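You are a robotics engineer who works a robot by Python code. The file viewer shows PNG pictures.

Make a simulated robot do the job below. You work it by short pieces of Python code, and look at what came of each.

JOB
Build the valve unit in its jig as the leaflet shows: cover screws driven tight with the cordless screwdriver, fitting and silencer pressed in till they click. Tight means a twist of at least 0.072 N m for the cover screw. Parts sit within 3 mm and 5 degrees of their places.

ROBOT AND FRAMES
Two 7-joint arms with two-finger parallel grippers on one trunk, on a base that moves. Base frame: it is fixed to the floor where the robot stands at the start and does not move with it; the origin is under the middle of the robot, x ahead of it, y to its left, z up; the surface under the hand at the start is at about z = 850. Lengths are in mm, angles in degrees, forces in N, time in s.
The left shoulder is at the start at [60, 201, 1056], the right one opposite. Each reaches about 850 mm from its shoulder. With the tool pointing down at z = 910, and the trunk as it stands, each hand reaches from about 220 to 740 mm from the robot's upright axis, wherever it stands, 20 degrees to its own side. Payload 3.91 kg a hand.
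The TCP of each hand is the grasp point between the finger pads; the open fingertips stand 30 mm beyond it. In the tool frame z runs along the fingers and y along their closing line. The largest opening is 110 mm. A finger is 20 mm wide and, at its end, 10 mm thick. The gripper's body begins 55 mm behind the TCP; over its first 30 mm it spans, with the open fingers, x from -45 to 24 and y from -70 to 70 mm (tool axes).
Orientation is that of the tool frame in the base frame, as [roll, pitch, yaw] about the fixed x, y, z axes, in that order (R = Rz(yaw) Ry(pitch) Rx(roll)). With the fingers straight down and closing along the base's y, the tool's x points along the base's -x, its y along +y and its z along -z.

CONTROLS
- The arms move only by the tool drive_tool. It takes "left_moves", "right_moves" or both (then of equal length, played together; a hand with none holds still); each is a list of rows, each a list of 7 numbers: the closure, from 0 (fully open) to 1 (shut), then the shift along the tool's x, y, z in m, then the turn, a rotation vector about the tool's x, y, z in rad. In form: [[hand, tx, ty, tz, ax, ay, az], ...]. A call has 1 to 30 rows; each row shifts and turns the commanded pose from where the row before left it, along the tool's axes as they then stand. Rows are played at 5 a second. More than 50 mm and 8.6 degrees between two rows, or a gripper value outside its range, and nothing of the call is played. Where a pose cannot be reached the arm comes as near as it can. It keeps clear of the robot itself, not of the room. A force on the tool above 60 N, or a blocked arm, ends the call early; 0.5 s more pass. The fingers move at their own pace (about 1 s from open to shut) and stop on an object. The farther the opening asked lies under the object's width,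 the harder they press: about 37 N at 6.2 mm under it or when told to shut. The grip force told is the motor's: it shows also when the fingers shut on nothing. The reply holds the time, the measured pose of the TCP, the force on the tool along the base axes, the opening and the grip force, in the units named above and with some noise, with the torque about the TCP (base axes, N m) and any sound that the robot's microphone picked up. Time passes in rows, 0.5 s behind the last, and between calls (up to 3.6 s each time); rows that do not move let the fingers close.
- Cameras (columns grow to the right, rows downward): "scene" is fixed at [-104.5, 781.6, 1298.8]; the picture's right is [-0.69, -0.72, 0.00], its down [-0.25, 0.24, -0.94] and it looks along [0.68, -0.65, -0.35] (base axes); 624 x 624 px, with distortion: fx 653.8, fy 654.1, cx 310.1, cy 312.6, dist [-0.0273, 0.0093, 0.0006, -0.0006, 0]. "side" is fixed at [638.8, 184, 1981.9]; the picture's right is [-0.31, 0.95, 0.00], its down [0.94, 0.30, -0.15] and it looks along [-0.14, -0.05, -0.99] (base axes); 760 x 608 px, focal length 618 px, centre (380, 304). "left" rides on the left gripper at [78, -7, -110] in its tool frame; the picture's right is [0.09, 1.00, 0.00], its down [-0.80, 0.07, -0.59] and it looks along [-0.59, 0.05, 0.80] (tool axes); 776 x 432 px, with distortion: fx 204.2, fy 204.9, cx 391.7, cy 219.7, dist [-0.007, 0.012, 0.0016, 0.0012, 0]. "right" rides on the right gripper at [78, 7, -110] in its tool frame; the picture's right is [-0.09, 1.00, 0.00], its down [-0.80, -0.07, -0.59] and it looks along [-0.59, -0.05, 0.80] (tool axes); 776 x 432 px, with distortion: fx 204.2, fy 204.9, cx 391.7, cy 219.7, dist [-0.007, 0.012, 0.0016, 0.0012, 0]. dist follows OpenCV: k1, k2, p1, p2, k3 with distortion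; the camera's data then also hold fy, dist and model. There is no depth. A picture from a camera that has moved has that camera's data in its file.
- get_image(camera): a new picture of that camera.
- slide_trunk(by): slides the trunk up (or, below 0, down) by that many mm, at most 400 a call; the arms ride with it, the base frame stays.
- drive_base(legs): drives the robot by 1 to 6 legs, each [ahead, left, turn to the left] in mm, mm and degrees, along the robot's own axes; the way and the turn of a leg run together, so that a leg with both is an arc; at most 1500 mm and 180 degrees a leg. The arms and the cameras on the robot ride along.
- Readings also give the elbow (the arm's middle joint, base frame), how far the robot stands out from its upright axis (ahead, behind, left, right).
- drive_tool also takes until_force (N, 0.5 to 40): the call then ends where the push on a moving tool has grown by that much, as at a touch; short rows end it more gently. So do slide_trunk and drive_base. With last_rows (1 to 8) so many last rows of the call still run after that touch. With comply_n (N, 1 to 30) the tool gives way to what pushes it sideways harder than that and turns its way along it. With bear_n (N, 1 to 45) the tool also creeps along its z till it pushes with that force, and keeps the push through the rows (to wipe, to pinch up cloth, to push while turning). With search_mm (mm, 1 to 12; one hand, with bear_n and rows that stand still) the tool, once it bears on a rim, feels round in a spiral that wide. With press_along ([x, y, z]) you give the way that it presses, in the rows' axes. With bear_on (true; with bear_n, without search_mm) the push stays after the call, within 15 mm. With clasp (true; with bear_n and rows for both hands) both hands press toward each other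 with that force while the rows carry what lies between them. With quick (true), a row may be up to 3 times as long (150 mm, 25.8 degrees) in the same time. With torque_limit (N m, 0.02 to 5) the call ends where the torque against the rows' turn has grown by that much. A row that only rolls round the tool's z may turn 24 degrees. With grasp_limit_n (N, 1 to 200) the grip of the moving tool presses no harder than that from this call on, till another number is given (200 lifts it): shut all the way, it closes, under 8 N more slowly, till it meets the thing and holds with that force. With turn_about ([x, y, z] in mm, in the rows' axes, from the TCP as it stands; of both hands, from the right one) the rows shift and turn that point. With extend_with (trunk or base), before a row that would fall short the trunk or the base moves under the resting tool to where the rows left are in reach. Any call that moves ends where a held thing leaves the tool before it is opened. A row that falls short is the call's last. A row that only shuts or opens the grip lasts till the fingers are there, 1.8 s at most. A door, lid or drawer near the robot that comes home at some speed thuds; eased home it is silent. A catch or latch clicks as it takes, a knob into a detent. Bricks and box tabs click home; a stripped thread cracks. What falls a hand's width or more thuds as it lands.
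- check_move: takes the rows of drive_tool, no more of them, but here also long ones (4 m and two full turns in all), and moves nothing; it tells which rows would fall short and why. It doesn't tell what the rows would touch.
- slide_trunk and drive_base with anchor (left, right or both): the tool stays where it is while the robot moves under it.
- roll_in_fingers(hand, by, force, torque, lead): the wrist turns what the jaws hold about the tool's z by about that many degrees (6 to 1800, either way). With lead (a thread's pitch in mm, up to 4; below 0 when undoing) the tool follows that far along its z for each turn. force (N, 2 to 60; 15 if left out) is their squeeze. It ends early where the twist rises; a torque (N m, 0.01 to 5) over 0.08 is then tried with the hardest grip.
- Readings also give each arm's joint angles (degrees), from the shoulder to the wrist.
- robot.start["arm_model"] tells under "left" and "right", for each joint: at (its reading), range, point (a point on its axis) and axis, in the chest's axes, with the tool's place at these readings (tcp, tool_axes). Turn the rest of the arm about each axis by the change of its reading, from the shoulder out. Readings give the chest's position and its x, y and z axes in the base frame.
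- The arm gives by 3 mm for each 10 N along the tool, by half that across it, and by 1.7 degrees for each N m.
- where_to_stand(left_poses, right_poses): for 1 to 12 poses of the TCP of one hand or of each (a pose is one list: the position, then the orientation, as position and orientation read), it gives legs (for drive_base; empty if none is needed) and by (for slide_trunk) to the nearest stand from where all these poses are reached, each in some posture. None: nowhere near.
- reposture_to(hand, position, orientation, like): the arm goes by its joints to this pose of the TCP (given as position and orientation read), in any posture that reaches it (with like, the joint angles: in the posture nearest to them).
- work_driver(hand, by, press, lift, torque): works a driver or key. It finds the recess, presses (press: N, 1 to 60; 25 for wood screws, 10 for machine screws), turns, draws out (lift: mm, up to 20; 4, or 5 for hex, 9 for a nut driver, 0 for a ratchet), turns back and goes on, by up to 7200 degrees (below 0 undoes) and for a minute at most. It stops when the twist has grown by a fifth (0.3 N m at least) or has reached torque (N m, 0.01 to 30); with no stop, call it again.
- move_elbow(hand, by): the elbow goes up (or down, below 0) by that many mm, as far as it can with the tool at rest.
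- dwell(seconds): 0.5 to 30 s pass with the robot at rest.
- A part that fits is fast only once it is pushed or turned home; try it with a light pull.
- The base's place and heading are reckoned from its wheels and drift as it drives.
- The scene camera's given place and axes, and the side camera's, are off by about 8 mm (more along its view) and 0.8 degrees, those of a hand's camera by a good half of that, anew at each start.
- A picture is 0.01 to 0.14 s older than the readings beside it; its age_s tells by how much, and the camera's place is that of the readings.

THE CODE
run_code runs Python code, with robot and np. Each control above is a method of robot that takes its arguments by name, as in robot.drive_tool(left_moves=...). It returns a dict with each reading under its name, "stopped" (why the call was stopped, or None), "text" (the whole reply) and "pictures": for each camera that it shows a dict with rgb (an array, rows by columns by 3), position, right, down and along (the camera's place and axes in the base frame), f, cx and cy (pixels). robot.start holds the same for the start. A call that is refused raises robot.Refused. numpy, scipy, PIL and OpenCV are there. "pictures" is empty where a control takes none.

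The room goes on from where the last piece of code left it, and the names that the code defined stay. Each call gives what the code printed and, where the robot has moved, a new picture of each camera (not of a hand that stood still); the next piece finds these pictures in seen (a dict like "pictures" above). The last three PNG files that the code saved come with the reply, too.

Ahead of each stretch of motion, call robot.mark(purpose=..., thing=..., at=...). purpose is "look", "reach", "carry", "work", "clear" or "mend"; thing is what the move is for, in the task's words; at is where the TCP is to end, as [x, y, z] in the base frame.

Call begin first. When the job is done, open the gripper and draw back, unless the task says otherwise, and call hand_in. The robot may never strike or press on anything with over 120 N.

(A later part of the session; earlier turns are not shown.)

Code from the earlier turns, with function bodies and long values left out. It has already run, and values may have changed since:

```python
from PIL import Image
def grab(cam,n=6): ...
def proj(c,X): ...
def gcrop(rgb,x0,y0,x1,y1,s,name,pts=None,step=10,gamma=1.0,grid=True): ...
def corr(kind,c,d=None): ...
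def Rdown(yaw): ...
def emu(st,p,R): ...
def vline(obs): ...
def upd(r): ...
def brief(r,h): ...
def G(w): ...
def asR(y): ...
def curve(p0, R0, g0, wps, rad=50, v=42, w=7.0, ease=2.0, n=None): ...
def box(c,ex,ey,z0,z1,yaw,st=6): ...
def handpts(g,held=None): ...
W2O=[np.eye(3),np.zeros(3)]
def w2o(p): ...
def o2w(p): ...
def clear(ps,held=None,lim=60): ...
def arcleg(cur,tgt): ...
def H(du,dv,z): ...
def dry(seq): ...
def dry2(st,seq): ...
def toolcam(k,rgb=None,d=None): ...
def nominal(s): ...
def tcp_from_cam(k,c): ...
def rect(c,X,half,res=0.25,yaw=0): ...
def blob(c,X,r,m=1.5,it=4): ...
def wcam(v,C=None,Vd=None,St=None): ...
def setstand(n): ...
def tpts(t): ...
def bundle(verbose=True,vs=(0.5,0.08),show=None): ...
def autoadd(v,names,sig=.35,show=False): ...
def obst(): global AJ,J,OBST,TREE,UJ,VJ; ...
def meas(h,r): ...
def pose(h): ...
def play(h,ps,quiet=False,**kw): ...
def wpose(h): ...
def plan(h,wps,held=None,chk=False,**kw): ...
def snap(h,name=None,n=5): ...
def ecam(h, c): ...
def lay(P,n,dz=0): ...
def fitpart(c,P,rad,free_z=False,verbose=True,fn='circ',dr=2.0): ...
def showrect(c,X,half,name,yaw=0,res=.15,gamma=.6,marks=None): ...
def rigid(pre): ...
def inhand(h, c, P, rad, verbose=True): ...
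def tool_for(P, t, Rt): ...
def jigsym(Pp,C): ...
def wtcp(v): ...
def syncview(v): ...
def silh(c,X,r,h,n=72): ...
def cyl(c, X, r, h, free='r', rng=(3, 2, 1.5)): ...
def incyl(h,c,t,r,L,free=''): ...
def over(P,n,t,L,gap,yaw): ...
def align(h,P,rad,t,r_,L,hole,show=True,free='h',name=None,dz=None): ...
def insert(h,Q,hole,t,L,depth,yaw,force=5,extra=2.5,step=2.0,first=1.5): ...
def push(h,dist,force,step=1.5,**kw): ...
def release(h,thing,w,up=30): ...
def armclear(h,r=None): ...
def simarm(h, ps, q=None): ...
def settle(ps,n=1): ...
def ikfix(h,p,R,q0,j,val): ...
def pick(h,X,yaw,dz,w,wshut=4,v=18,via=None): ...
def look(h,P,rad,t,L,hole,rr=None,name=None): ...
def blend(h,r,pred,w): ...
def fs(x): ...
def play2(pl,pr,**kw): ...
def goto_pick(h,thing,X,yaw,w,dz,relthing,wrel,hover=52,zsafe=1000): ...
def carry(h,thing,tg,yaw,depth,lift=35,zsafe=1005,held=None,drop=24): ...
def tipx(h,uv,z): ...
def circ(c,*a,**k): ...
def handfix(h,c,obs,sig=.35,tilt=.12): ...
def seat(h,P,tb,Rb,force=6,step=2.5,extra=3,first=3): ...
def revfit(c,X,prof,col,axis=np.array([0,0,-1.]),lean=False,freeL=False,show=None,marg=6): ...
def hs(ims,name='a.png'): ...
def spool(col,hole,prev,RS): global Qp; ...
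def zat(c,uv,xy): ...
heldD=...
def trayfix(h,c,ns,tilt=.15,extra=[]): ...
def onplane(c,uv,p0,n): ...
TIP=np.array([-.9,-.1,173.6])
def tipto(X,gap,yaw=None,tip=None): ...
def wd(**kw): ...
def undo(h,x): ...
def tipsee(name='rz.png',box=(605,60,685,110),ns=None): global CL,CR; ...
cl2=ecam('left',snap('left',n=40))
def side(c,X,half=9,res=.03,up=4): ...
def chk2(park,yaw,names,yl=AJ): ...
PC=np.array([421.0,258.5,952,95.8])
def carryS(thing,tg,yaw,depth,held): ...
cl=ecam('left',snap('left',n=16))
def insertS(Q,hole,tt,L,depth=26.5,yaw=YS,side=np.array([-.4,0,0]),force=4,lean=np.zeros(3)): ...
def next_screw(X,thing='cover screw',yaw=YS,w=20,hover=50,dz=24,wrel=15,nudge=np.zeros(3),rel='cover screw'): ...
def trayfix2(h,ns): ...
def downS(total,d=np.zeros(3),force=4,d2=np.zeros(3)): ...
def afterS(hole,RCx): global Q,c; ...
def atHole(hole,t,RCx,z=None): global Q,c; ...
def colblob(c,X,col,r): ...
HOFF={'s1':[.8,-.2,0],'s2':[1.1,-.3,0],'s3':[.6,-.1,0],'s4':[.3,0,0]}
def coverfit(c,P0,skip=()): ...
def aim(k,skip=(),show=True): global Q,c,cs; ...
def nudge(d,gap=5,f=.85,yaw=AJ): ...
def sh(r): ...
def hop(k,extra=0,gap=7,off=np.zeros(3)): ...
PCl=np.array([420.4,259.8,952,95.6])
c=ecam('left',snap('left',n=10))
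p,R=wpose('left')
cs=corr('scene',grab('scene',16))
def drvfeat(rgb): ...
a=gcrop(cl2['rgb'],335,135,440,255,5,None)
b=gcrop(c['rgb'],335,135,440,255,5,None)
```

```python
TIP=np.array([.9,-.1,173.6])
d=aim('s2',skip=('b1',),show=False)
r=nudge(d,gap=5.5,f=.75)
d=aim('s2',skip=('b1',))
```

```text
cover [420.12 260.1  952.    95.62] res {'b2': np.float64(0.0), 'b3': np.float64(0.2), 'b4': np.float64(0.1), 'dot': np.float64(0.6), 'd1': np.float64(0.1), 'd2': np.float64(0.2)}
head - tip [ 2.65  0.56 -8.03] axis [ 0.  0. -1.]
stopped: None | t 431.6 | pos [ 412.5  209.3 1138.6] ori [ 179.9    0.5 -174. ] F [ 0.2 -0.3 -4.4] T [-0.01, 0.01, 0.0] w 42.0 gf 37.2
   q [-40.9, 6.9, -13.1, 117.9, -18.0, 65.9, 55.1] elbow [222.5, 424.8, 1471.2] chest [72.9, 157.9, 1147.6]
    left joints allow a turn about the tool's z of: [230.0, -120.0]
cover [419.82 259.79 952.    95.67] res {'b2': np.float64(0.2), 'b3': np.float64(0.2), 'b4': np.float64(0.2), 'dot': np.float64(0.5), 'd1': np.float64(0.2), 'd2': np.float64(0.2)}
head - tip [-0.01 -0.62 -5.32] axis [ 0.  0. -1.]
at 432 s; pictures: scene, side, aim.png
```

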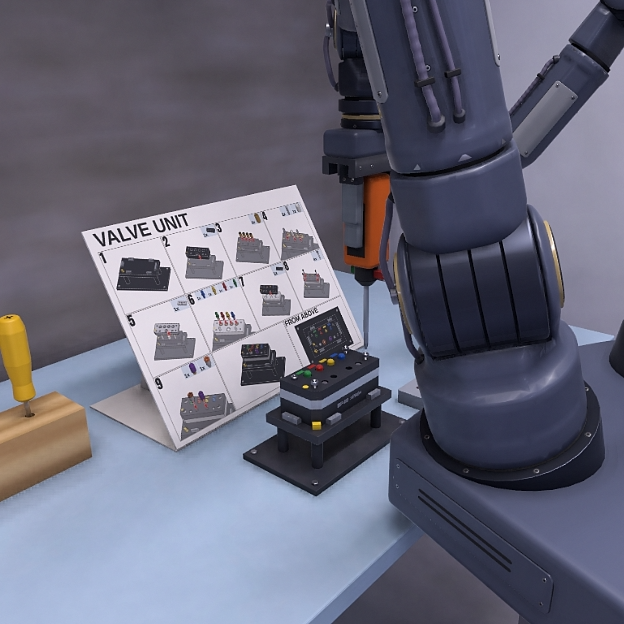

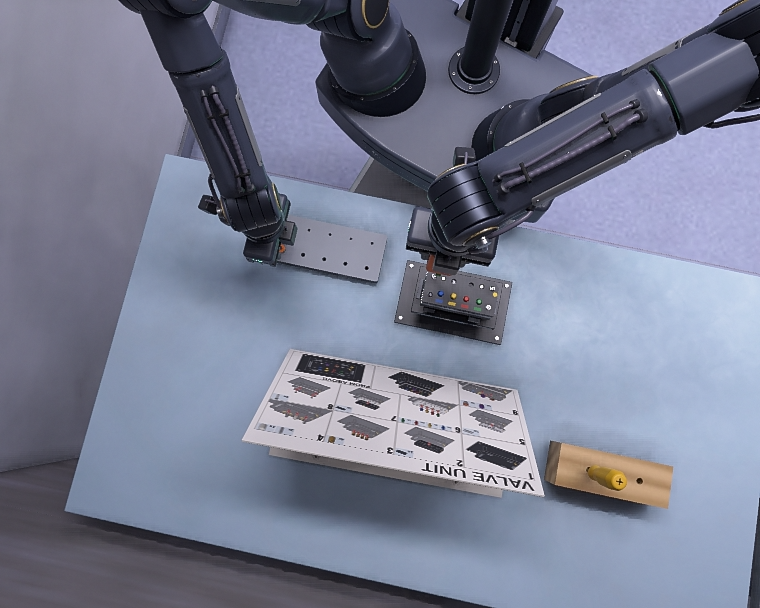

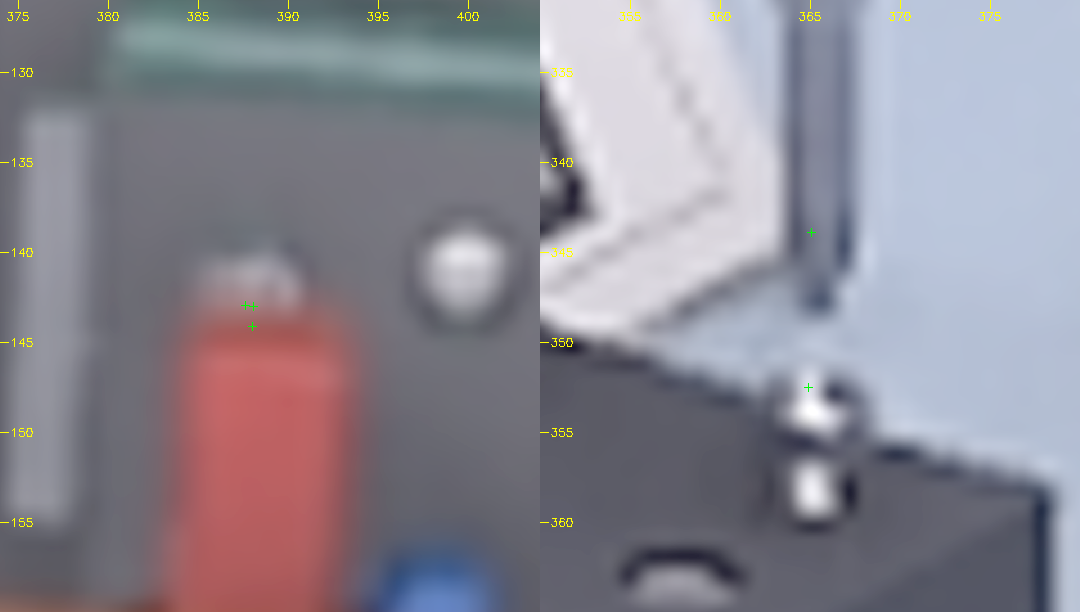

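```python
robot.mark(purpose='work',thing='cover screw',at=list(map(float,pose('left')[0]-[0,0,12])))
r=wd(by=7200,press=14,lift=4,torque=0.12)
cs=corr('scene',grab('scene',16)); gcrop(cs['rgb'],330,330,385,375,18,'sz.png',step=5,gamma=.6,pts=proj(cs,[lay(PC,'s2',3.1),lay(PC,'s2',0)]))
```

```text
stopped: the bit climbs out: the screw is home, or wants a harder push | t 458.4 | pos [ 409.   206.3 1128.2] ori [ 179.8    2.1 -173.9] F [ 0.1  0.5 -2.9] T [0.0, 0.02, -0.02] w 42.0 gf 37.3
   q [-41.3, 7.1, -12.3, 120.4, -20.0, 62.8, 57.9] elbow [223.5, 425.2, 1470.1] chest [72.8, 157.9, 1147.7]
    turned: 0.0 / stopped: the bit climbs out: the screw is home, or wants a harder push
at 458 s; pictures: scene, right, left, side, sz.png
```

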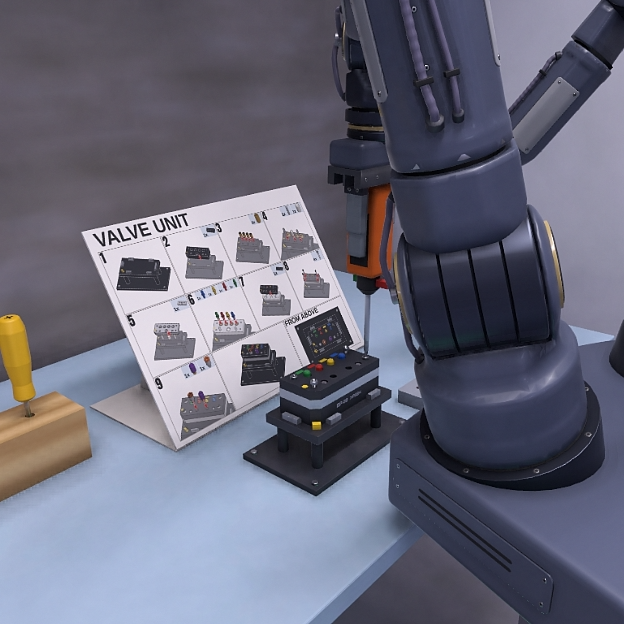

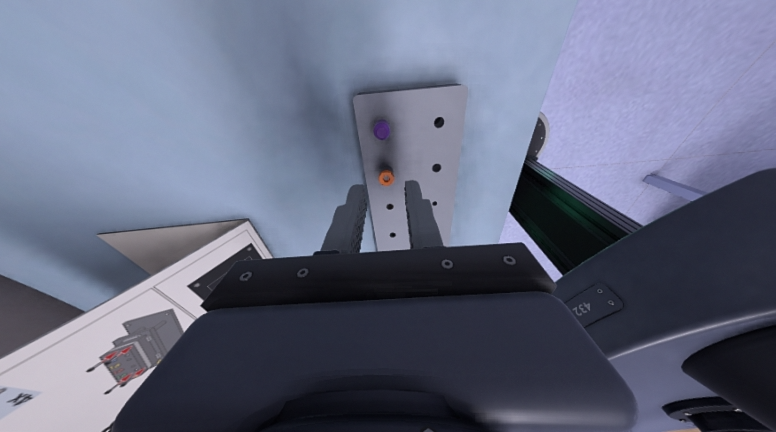

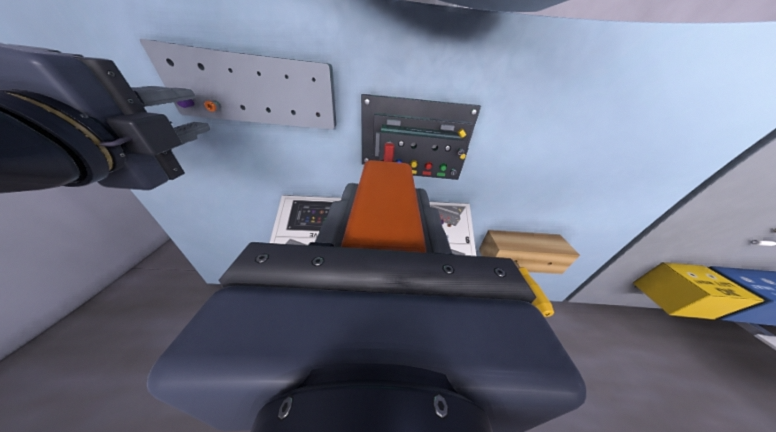

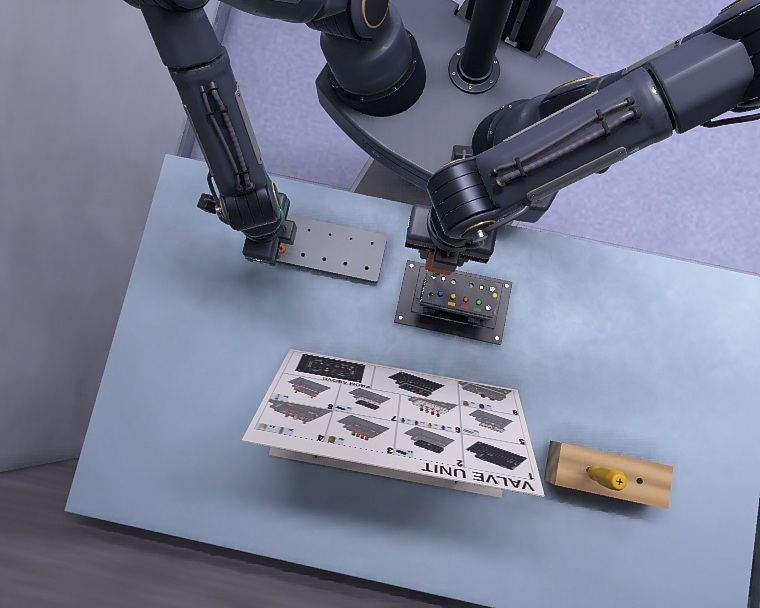

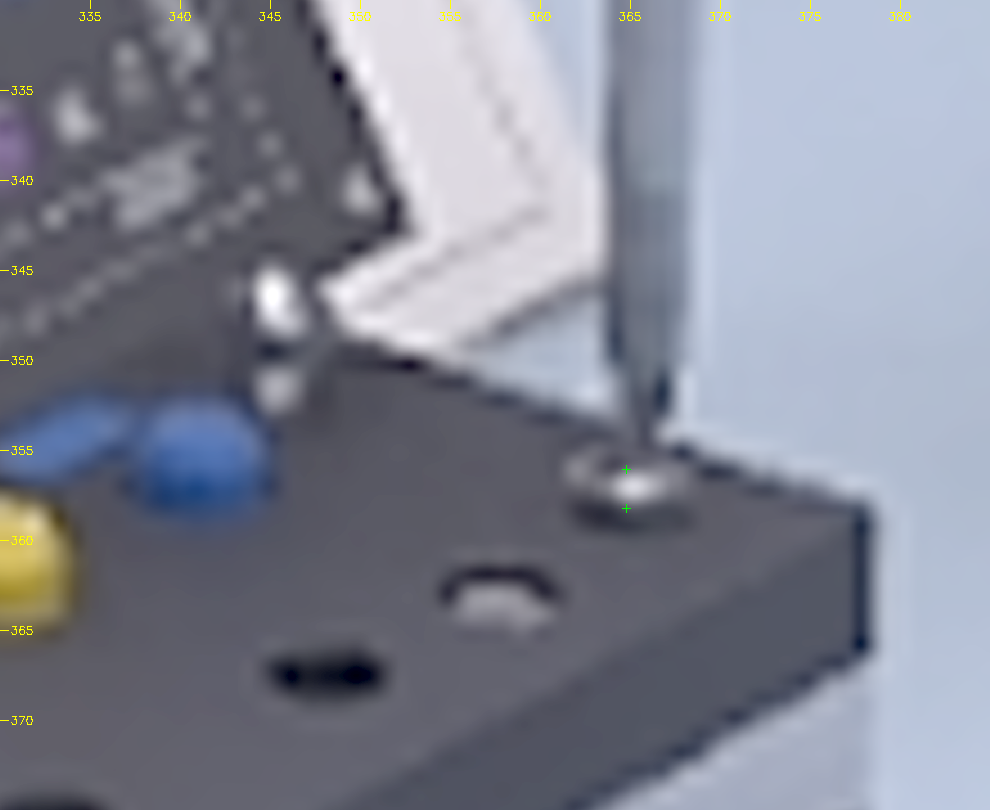

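```python
def twistcheck(n=26,step=4.0):
    robot.mark(purpose='work',thing='cover screw',at=list(map(float,pose('left')[0]-[0,0,2])))
    rows=[[1.0,0,0,0,0,0,0]]*3+[[1.0,0,0,0,0,0,float(np.radians(step))]]*n
    r=upd(robot.drive_tool(left_moves=rows,bear_n=6.5,torque_limit=0.12,turn_about=list(map(float,TIP)))); sh(r); print(r['left_orientation'])
    blend('left',r,None,1); return r
r=twistcheck()
cs=corr('scene',grab('scene',16)); gcrop(cs['rgb'],330,330,385,375,18,'sz.png',step=5,gamma=.6,pts=proj(cs,[lay(PC,'s2',3.1),lay(PC,'s2',0)]))
```

```text
459.9 [408.7, 209.1, 1126.7] F [-0.1, -0.2, -0.7] None T [-0.06, 0.0, 0.01] 42.0 ["left joints allow a turn about the tool's z of: [230.0, -120.0]", 'stopped in row 6 (left hand): the torque grew by the amount asked; the commanded pose is now the measured one']
[-179.9, 2.1, -177.4]
at 460 s; pictures: scene, left, side, sz.png
```

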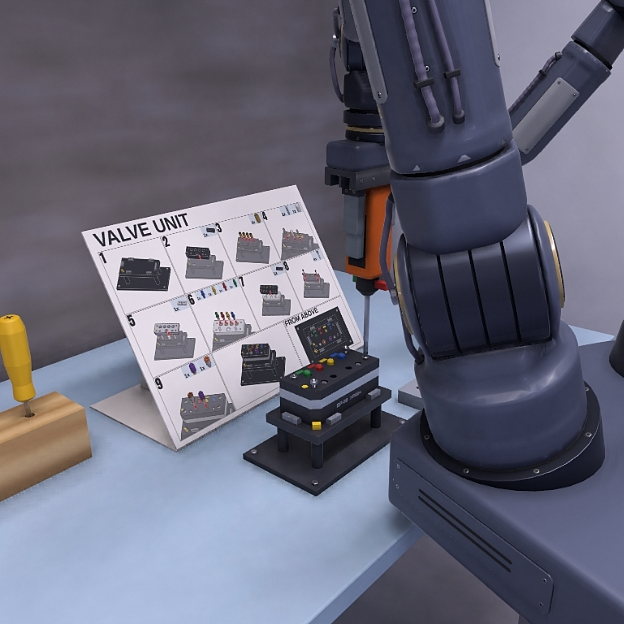

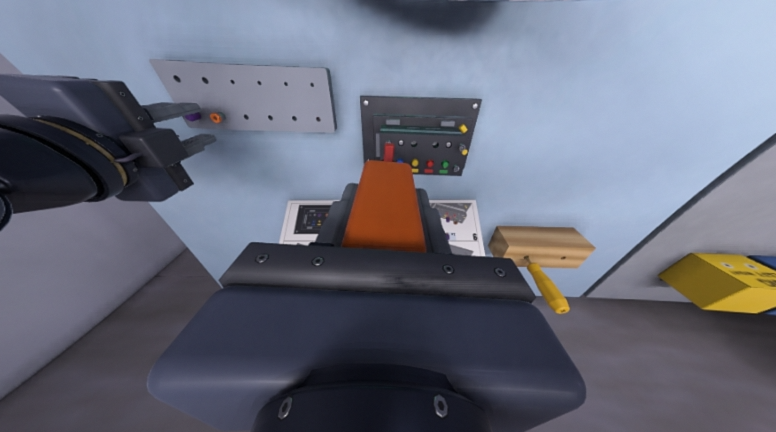

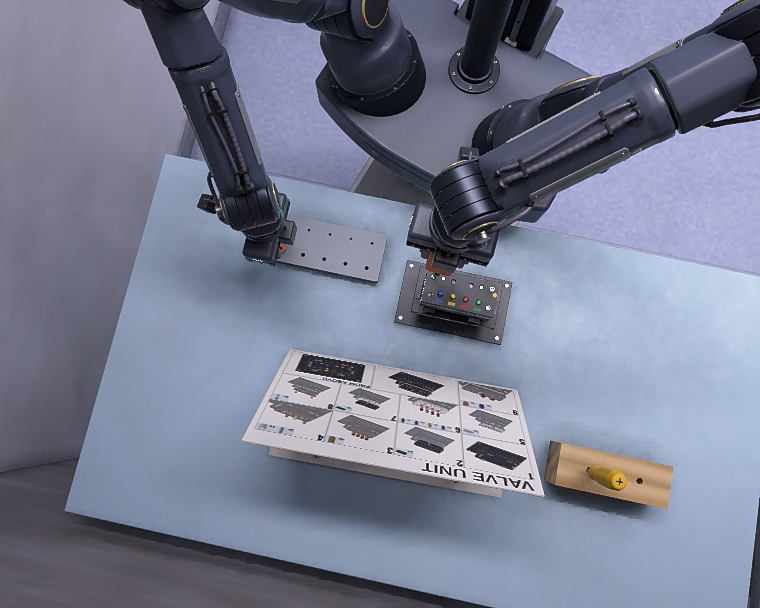

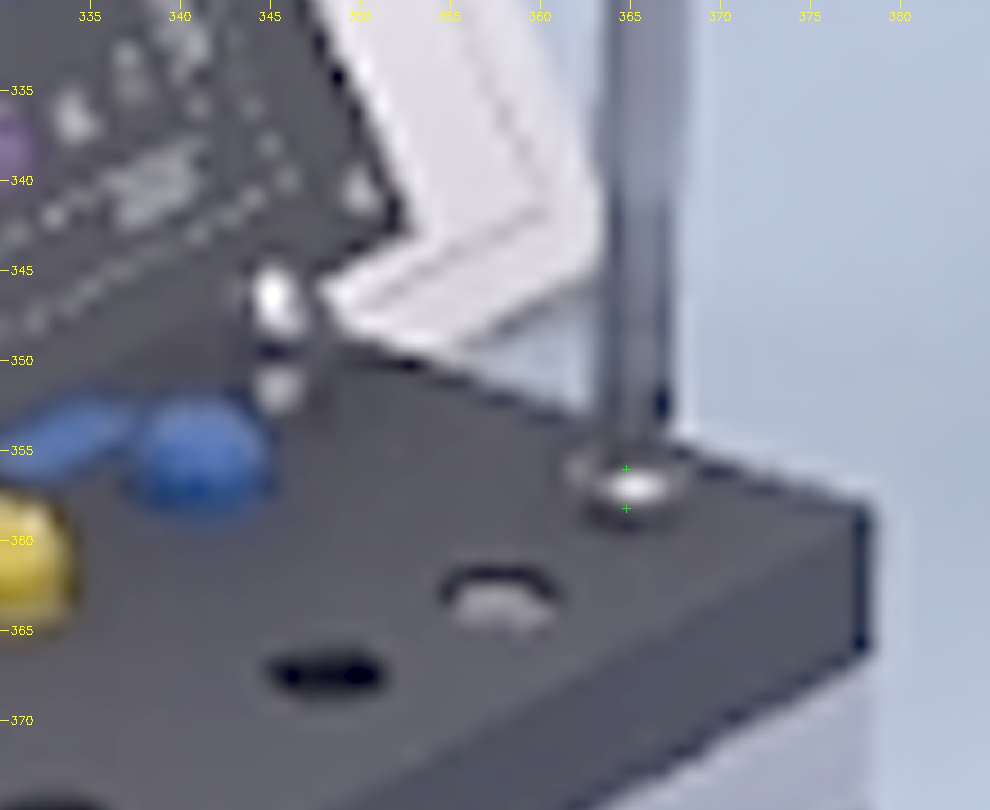

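```python
r=hop('s1',extra=0,gap=7)
d=aim('s1')
f=drvfeat(c['rgb']); print({k:np.round(v,2) for k,v in f.items()})
```

```text
7 {'jig': (9, 0)}
stopped: None | t 461.8 | pos [ 444.4  209.4 1141.3] ori [ 179.8    0.2 -174. ] F [-0.2 -0.1 -1.9] T [0.0, -0.05, 0.0] w 42.0 gf 37.2
   q [-37.4, 10.5, -13.7, 112.7, -17.6, 66.4, 50.7] elbow [236.5, 409.1, 1470.6] chest [72.9, 157.9, 1147.6]
    left joints allow a turn about the tool's z of: [230.0, -200.0]
cover [421.69 260.66 952.    94.93] res {'b1': np.float64(0.4), 'b2': np.float64(0.1), 'b3': np.float64(0.3), 'b4': np.float64(0.2), 'dot': np.float64(0.3), 'd1': np.float64(0.1), 'd2': np.float64(0.1)}
head - tip [ 0.76  1.2  -7.24] axis [ 0.  0. -1.]
{'bar': np.float64(388.58), 'top': np.float64(143.09), 'front': np.float64(160.83), 'near': array([361.49, 411.63]), 'back': array([346.67, 421.34])}
at 462 s; pictures: scene, left, side, aim.png
```

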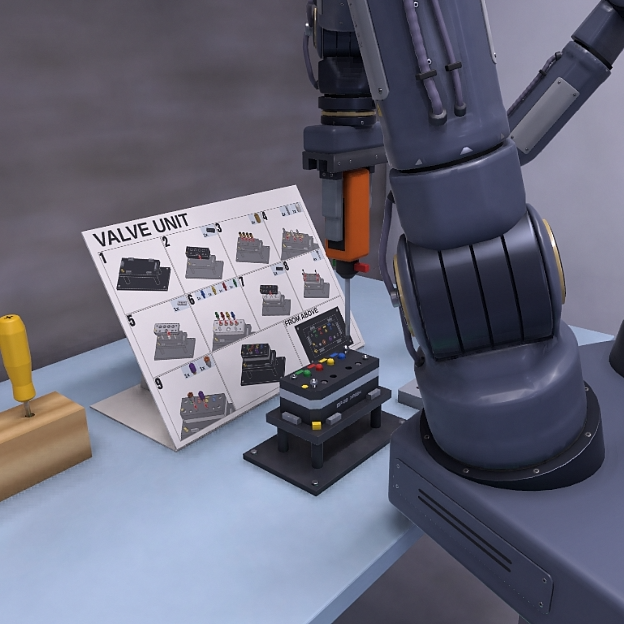

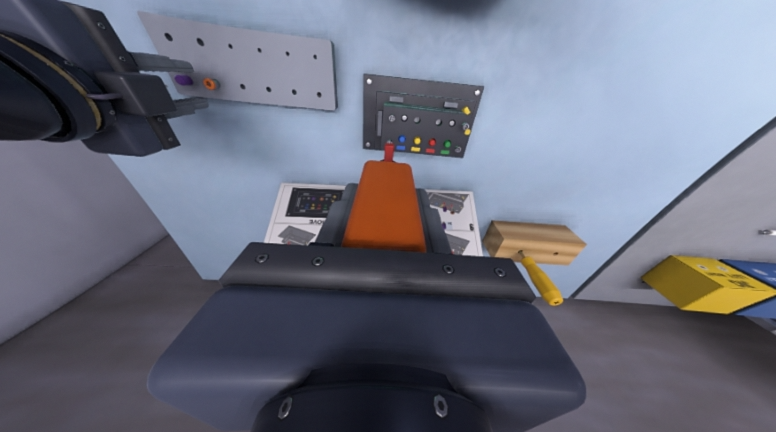

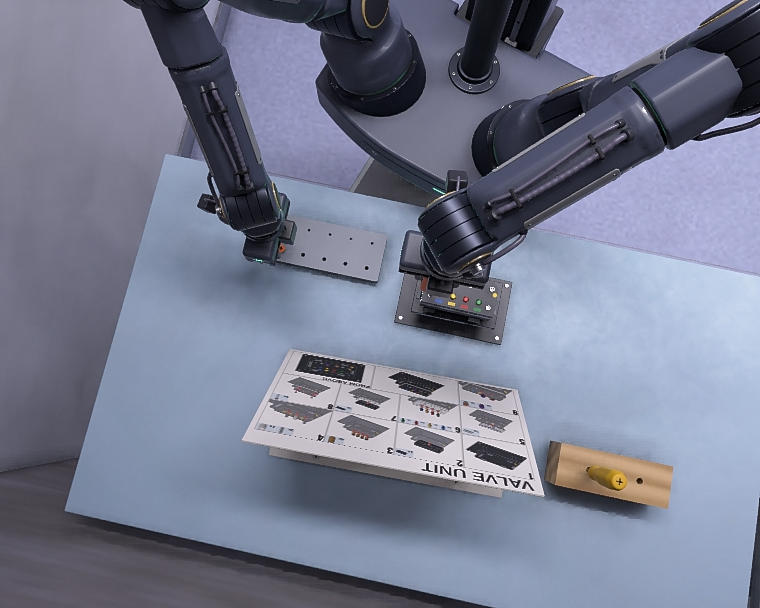

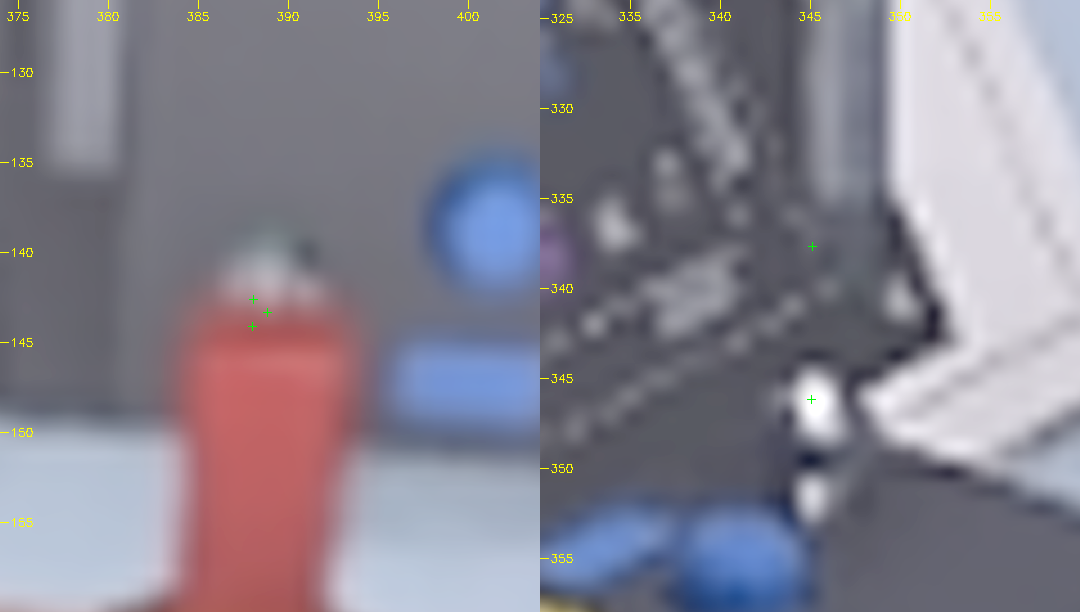

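```python
r=nudge(np.array([1.4,1.3,d[2]]),gap=5,f=.75)
d=aim('s1')
```

```text
stopped: None | t 462.8 | pos [ 446.6  212.2 1139.7] ori [ 179.8    0.2 -174. ] F [-0.7  0.9 -3.2] T [-0.02, -0.05, 0.02] w 42.0 gf 37.2
   q [-37.0, 10.6, -13.9, 112.9, -17.7, 65.9, 50.2] elbow [236.5, 409.1, 1470.6] chest [72.9, 157.9, 1147.6]
    left joints allow a turn about the tool's z of: [230.0, -130.0]
cover [422.08 259.85 952.    94.9 ] res {'b1': np.float64(0.3), 'b2': np.float64(0.1), 'b3': np.float64(0.2), 'b4': np.float64(0.2), 'dot': np.float64(0.4), 'd1': np.float64(0.0), 'd2': np.float64(0.0)}
head - tip [-0.31 -0.85 -5.38] axis [ 0.  0. -1.]
at 463 s; pictures: scene, side, aim.png
```

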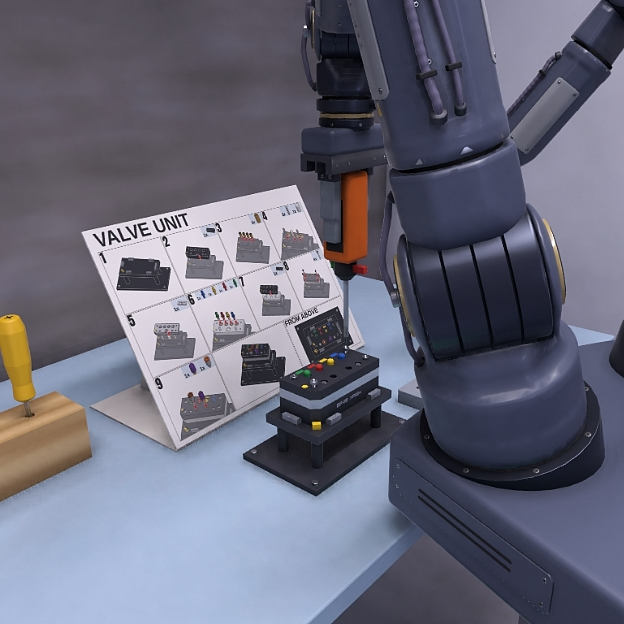

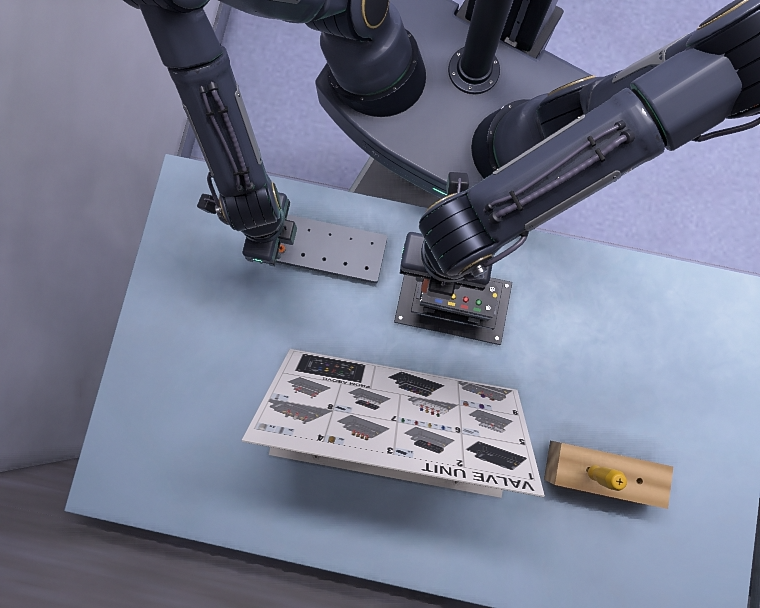

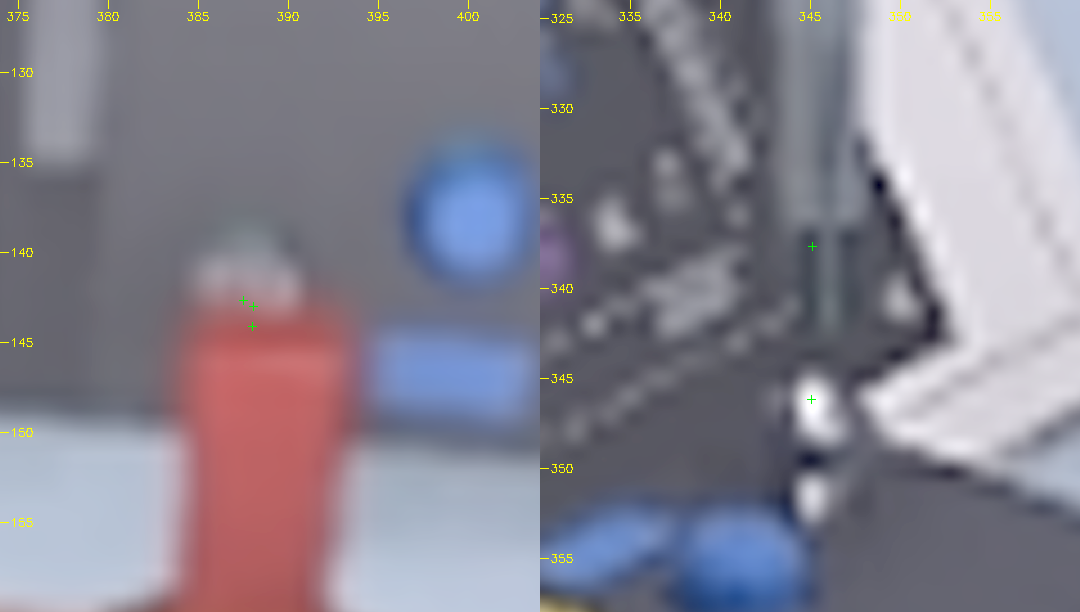

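```python
robot.mark(purpose='work',thing='cover screw',at=list(map(float,pose('left')[0]-[0,0,12])))
r=wd(by=7200,press=14,lift=4,torque=0.12)
cs=corr('scene',grab('scene',16)); gcrop(cs['rgb'],325,325,380,370,18,'sz.png',step=5,gamma=.6,pts=proj(cs,[lay(PC,'s1',3.1),lay(PC,'s1',0)]))
```

```text
stopped: the bit climbs out: the screw is home, or wants a harder push | t 490.4 | pos [ 444.4  210.9 1125.8] ori [-179.9    1.2 -173.2] F [ 0.6  0.  -6. ] T [0.0, -0.01, -0.02] w 42.1 gf 37.0
   q [-36.7, 10.7, -13.8, 115.6, -18.9, 62.2, 52.0] elbow [238.4, 408.9, 1472.5] chest [73.1, 157.9, 1147.6]
    turned: 0.0 / stopped: the bit climbs out: the screw is home, or wants a harder push
at 490 s; pictures: scene, right, left, side, sz.png
```

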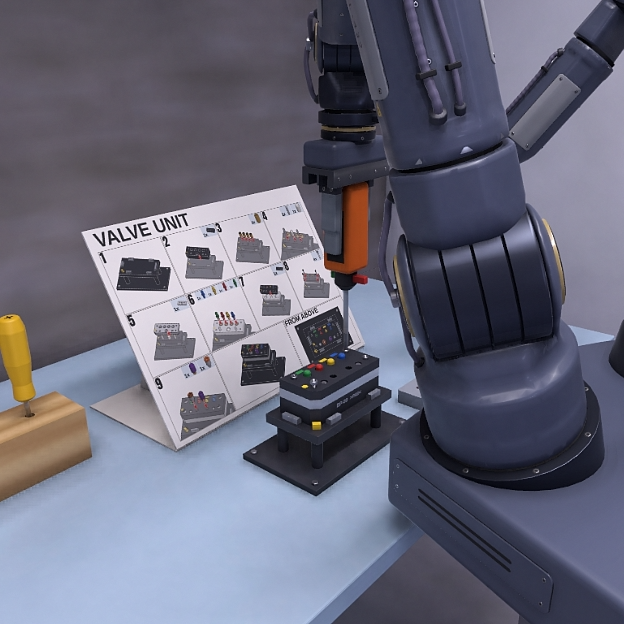

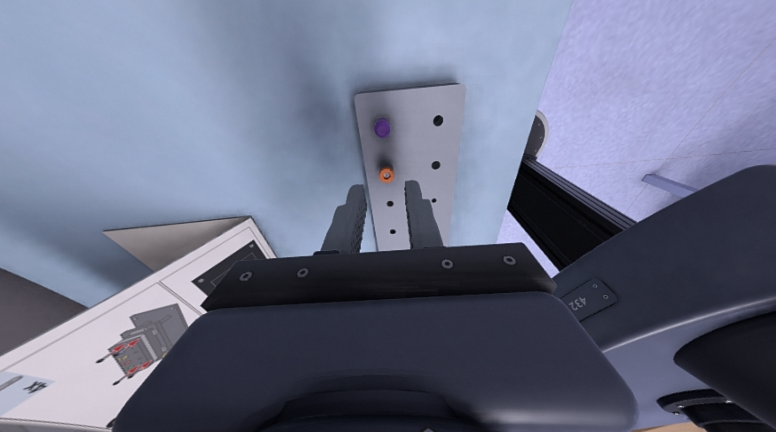

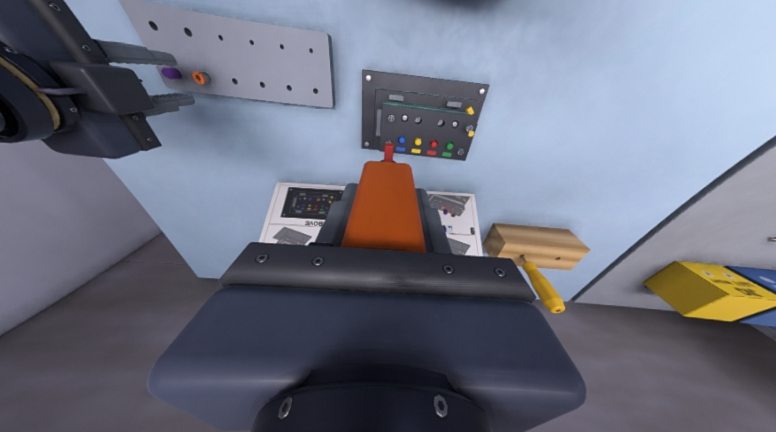

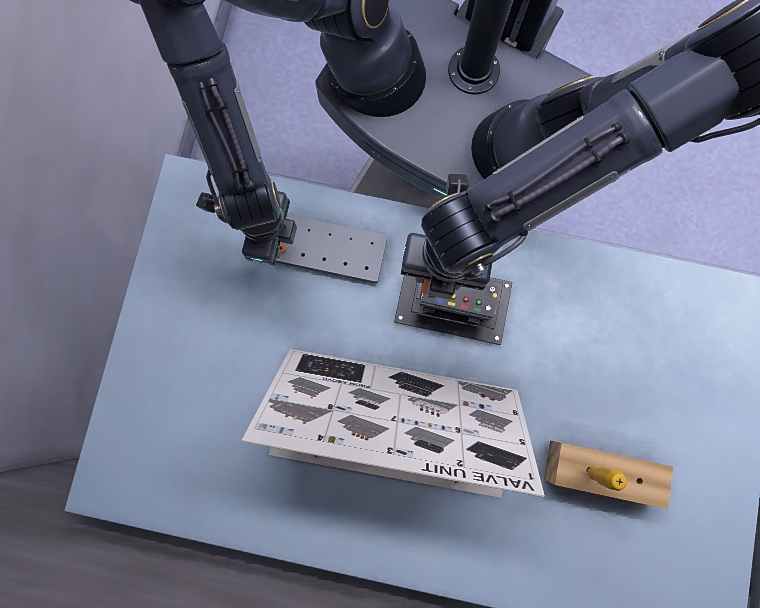

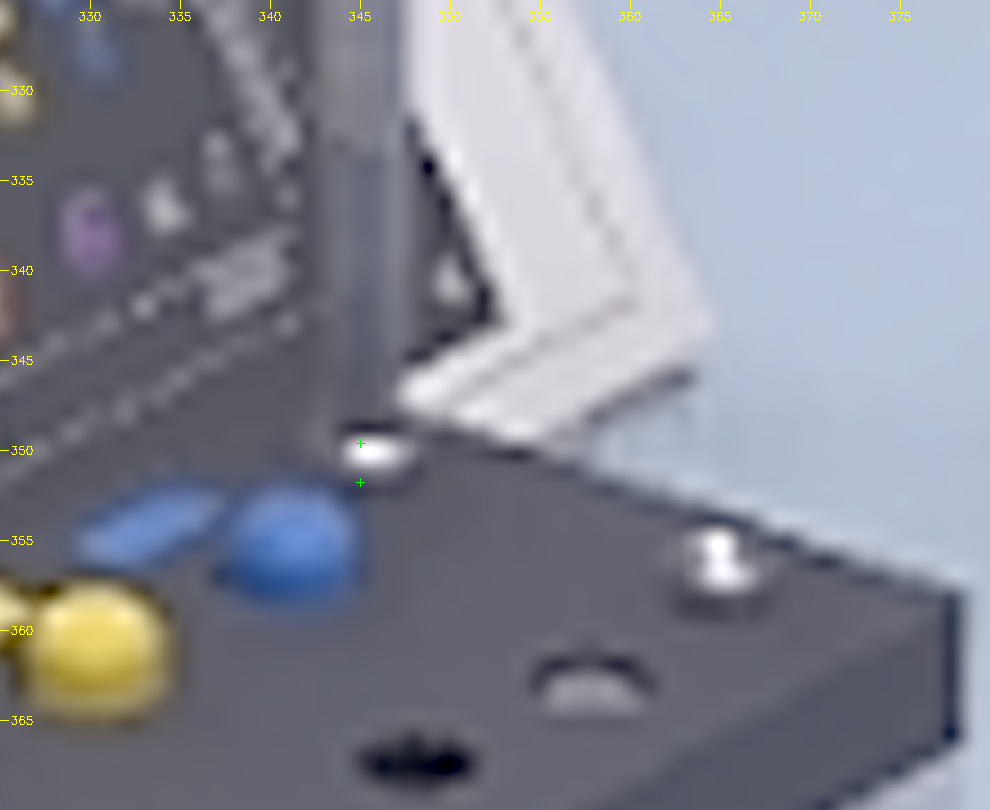

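```python
r=twistcheck(step=3.0)
```

```text
491.7 [444.8, 211.1, 1125.8] F [-0.4, -0.7, 1.0] None T [-0.18, 0.15, 0.0] 42.1 ["left joints allow a turn about the tool's z of: [230.0, -120.0]", 'stopped in row 4 (left hand): the torque grew by the amount asked; the commanded pose is now the measured one']
[-179.8, 1.0, -172.8]
at 492 s; pictures: scene, side
```

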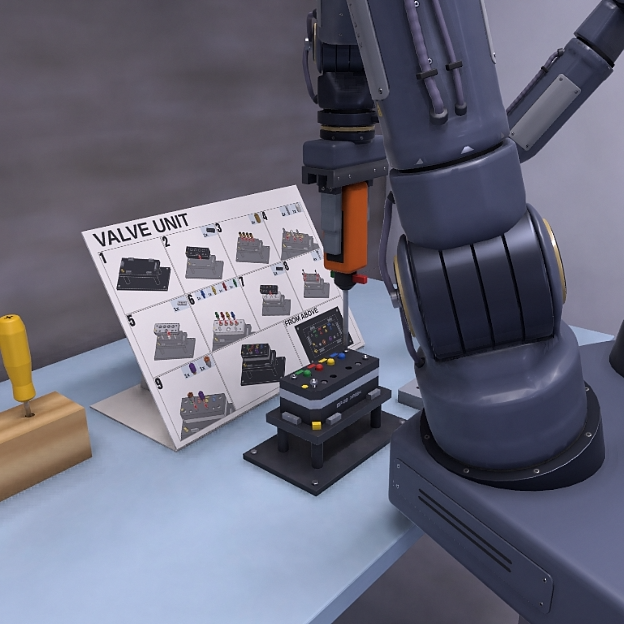

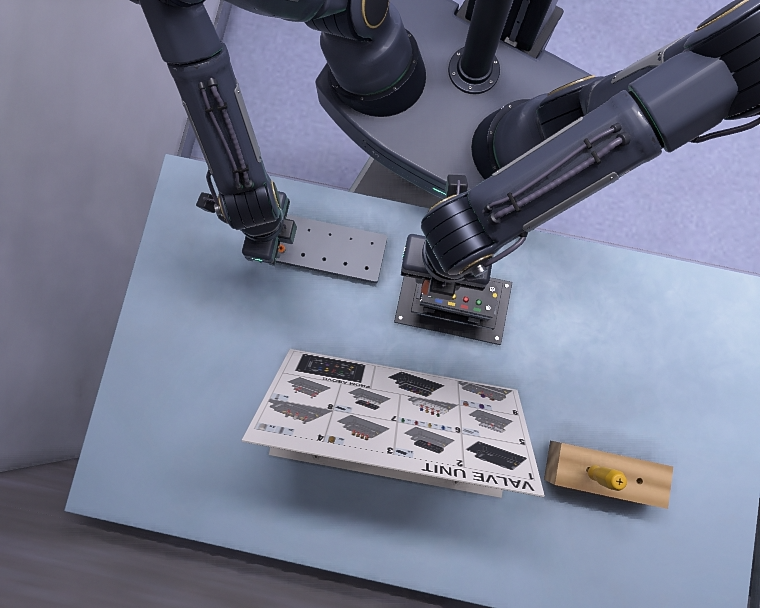

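```python
rows=[[1.0,0,0,.0008,0,0,0]]+[[1.0,0,0,0,0,0,float(np.radians(1.5))]]*4
r=upd(robot.drive_tool(left_moves=rows)); sh(r); print(r['left_orientation'])
r=upd(robot.dwell(seconds=.5)); sh(r)
blend('left',r,None,1)
```

```text
493.8 [444.7, 213.1, 1125.0] F [-0.1, -1.3, -2.6] None T [-0.2, 0.0, 0.04] 42.1 ["left joints allow a turn about the tool's z of: [220.0, -130.0]"]
[-179.5, 0.9, -178.7]
494.3 [444.6, 213.1, 1125.0] F [-0.1, -1.5, -2.6] [-0.04, -1.87, -2.28] T [-0.29, 0.07, 0.01] 42.1 []
at 494 s; pictures: scene, left, side
```

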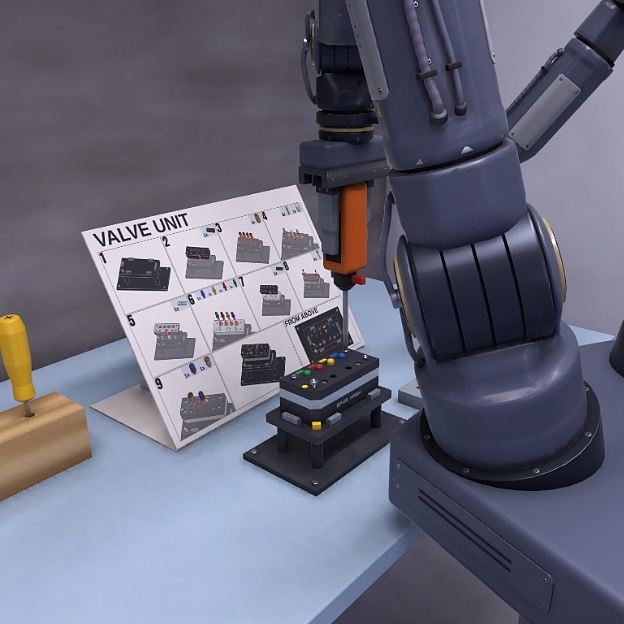

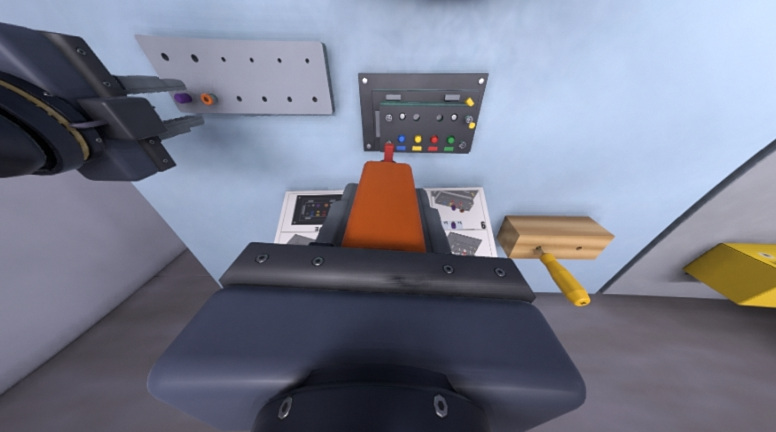

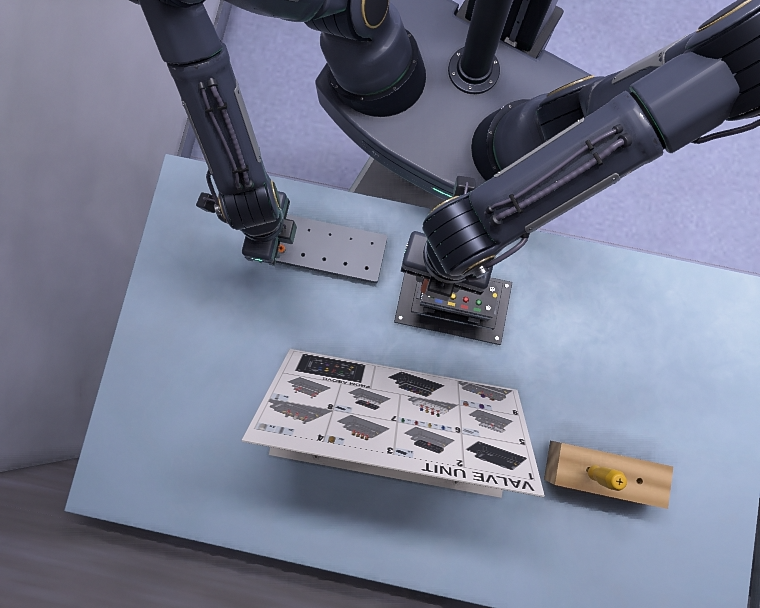

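```python
p,R=pose('left'); dv=R.T@np.array([0,-1.3,-1.6])/1000
r=upd(robot.drive_tool(left_moves=[[1.0,*map(float,dv/2),0,0,0]]*2)); sh(r)
r=upd(robot.drive_tool(left_moves=[[1.0,0,0,0,0,0,float(np.radians(4))]]*8,torque_limit=.12)); sh(r); print(r['left_orientation'])
blend('left',r,None,1)
```

```text
494.9 [445.8, 211.4, 1124.8] F [-0.4, -0.3, 4.6] None T [-0.03, 0.04, 0.04] 42.1 ["left joints allow a turn about the tool's z of: [220.0, -130.0]"]
495.6 [446.1, 211.6, 1125.2] F [0.9, -0.3, -2.9] None T [-0.02, -0.07, 0.0] 42.1 ["left joints allow a turn about the tool's z of: [220.0, -130.0]", 'stopped in row 2 (left hand): the torque grew by the amount asked; the commanded pose is now the measured one']
[-179.7, 0.9, -178.4]
at 496 s; pictures: scene, side
```

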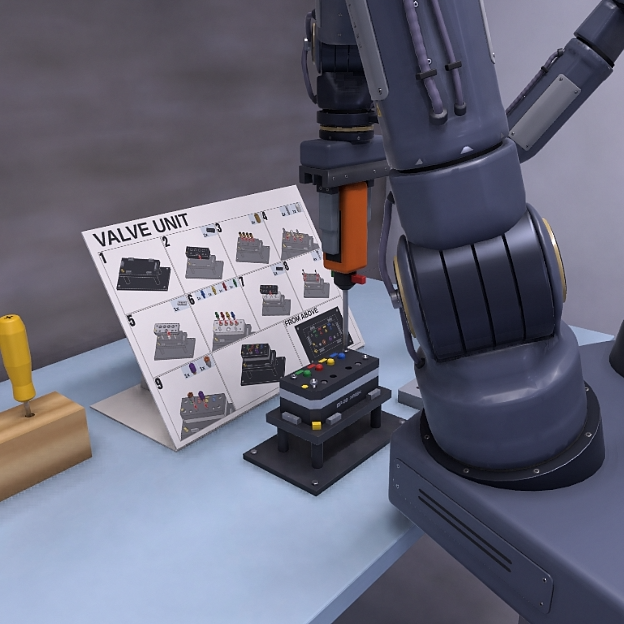

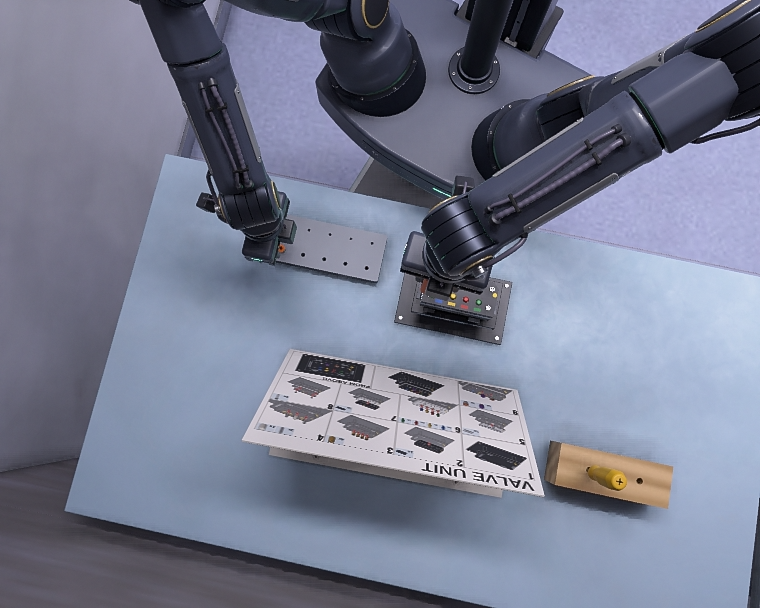

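```python
PCl=np.array([421.2,260.2,952,95.2])
r=hop('s4',extra=0,gap=7)
d=aim('s4',skip=('dot','b4'))
f=drvfeat(c['rgb']); print({k:np.round(v,2) for k,v in f.items()})
```

```text
11 {'jig': (8, 0)}
stopped: None | t 499.5 | pos [ 402.7  310.  1140.6] ori [ 179.8   -0.1 -173.9] F [ 1.  -0.8 -2.7] T [-0.02, 0.01, -0.01] w 42.1 gf 37.2
   q [-31.6, -7.5, -16.8, 124.2, -23.1, 70.1, 42.8] elbow [166.7, 484.8, 1453.8] chest [72.7, 158.2, 1147.6]
    left joints allow a turn about the tool's z of: [220.0, -130.0]
cover [421.91 259.97 952.    95.31] res {'b1': np.float64(0.3), 'b2': np.float64(0.3), 'b3': np.float64(0.1), 'd1': np.float64(0.2), 'd2': np.float64(0.3)}
head - tip [ 1.36 -1.41 -7.  ] axis [-0.  0. -1.]
{'bar': np.float64(388.29), 'top': np.float64(143.04), 'front': np.float64(160.56), 'near': array([361.44, 411.61]), 'back': array([346.47, 420.98])}
at 500 s; pictures: scene, left, side, aim.png
```

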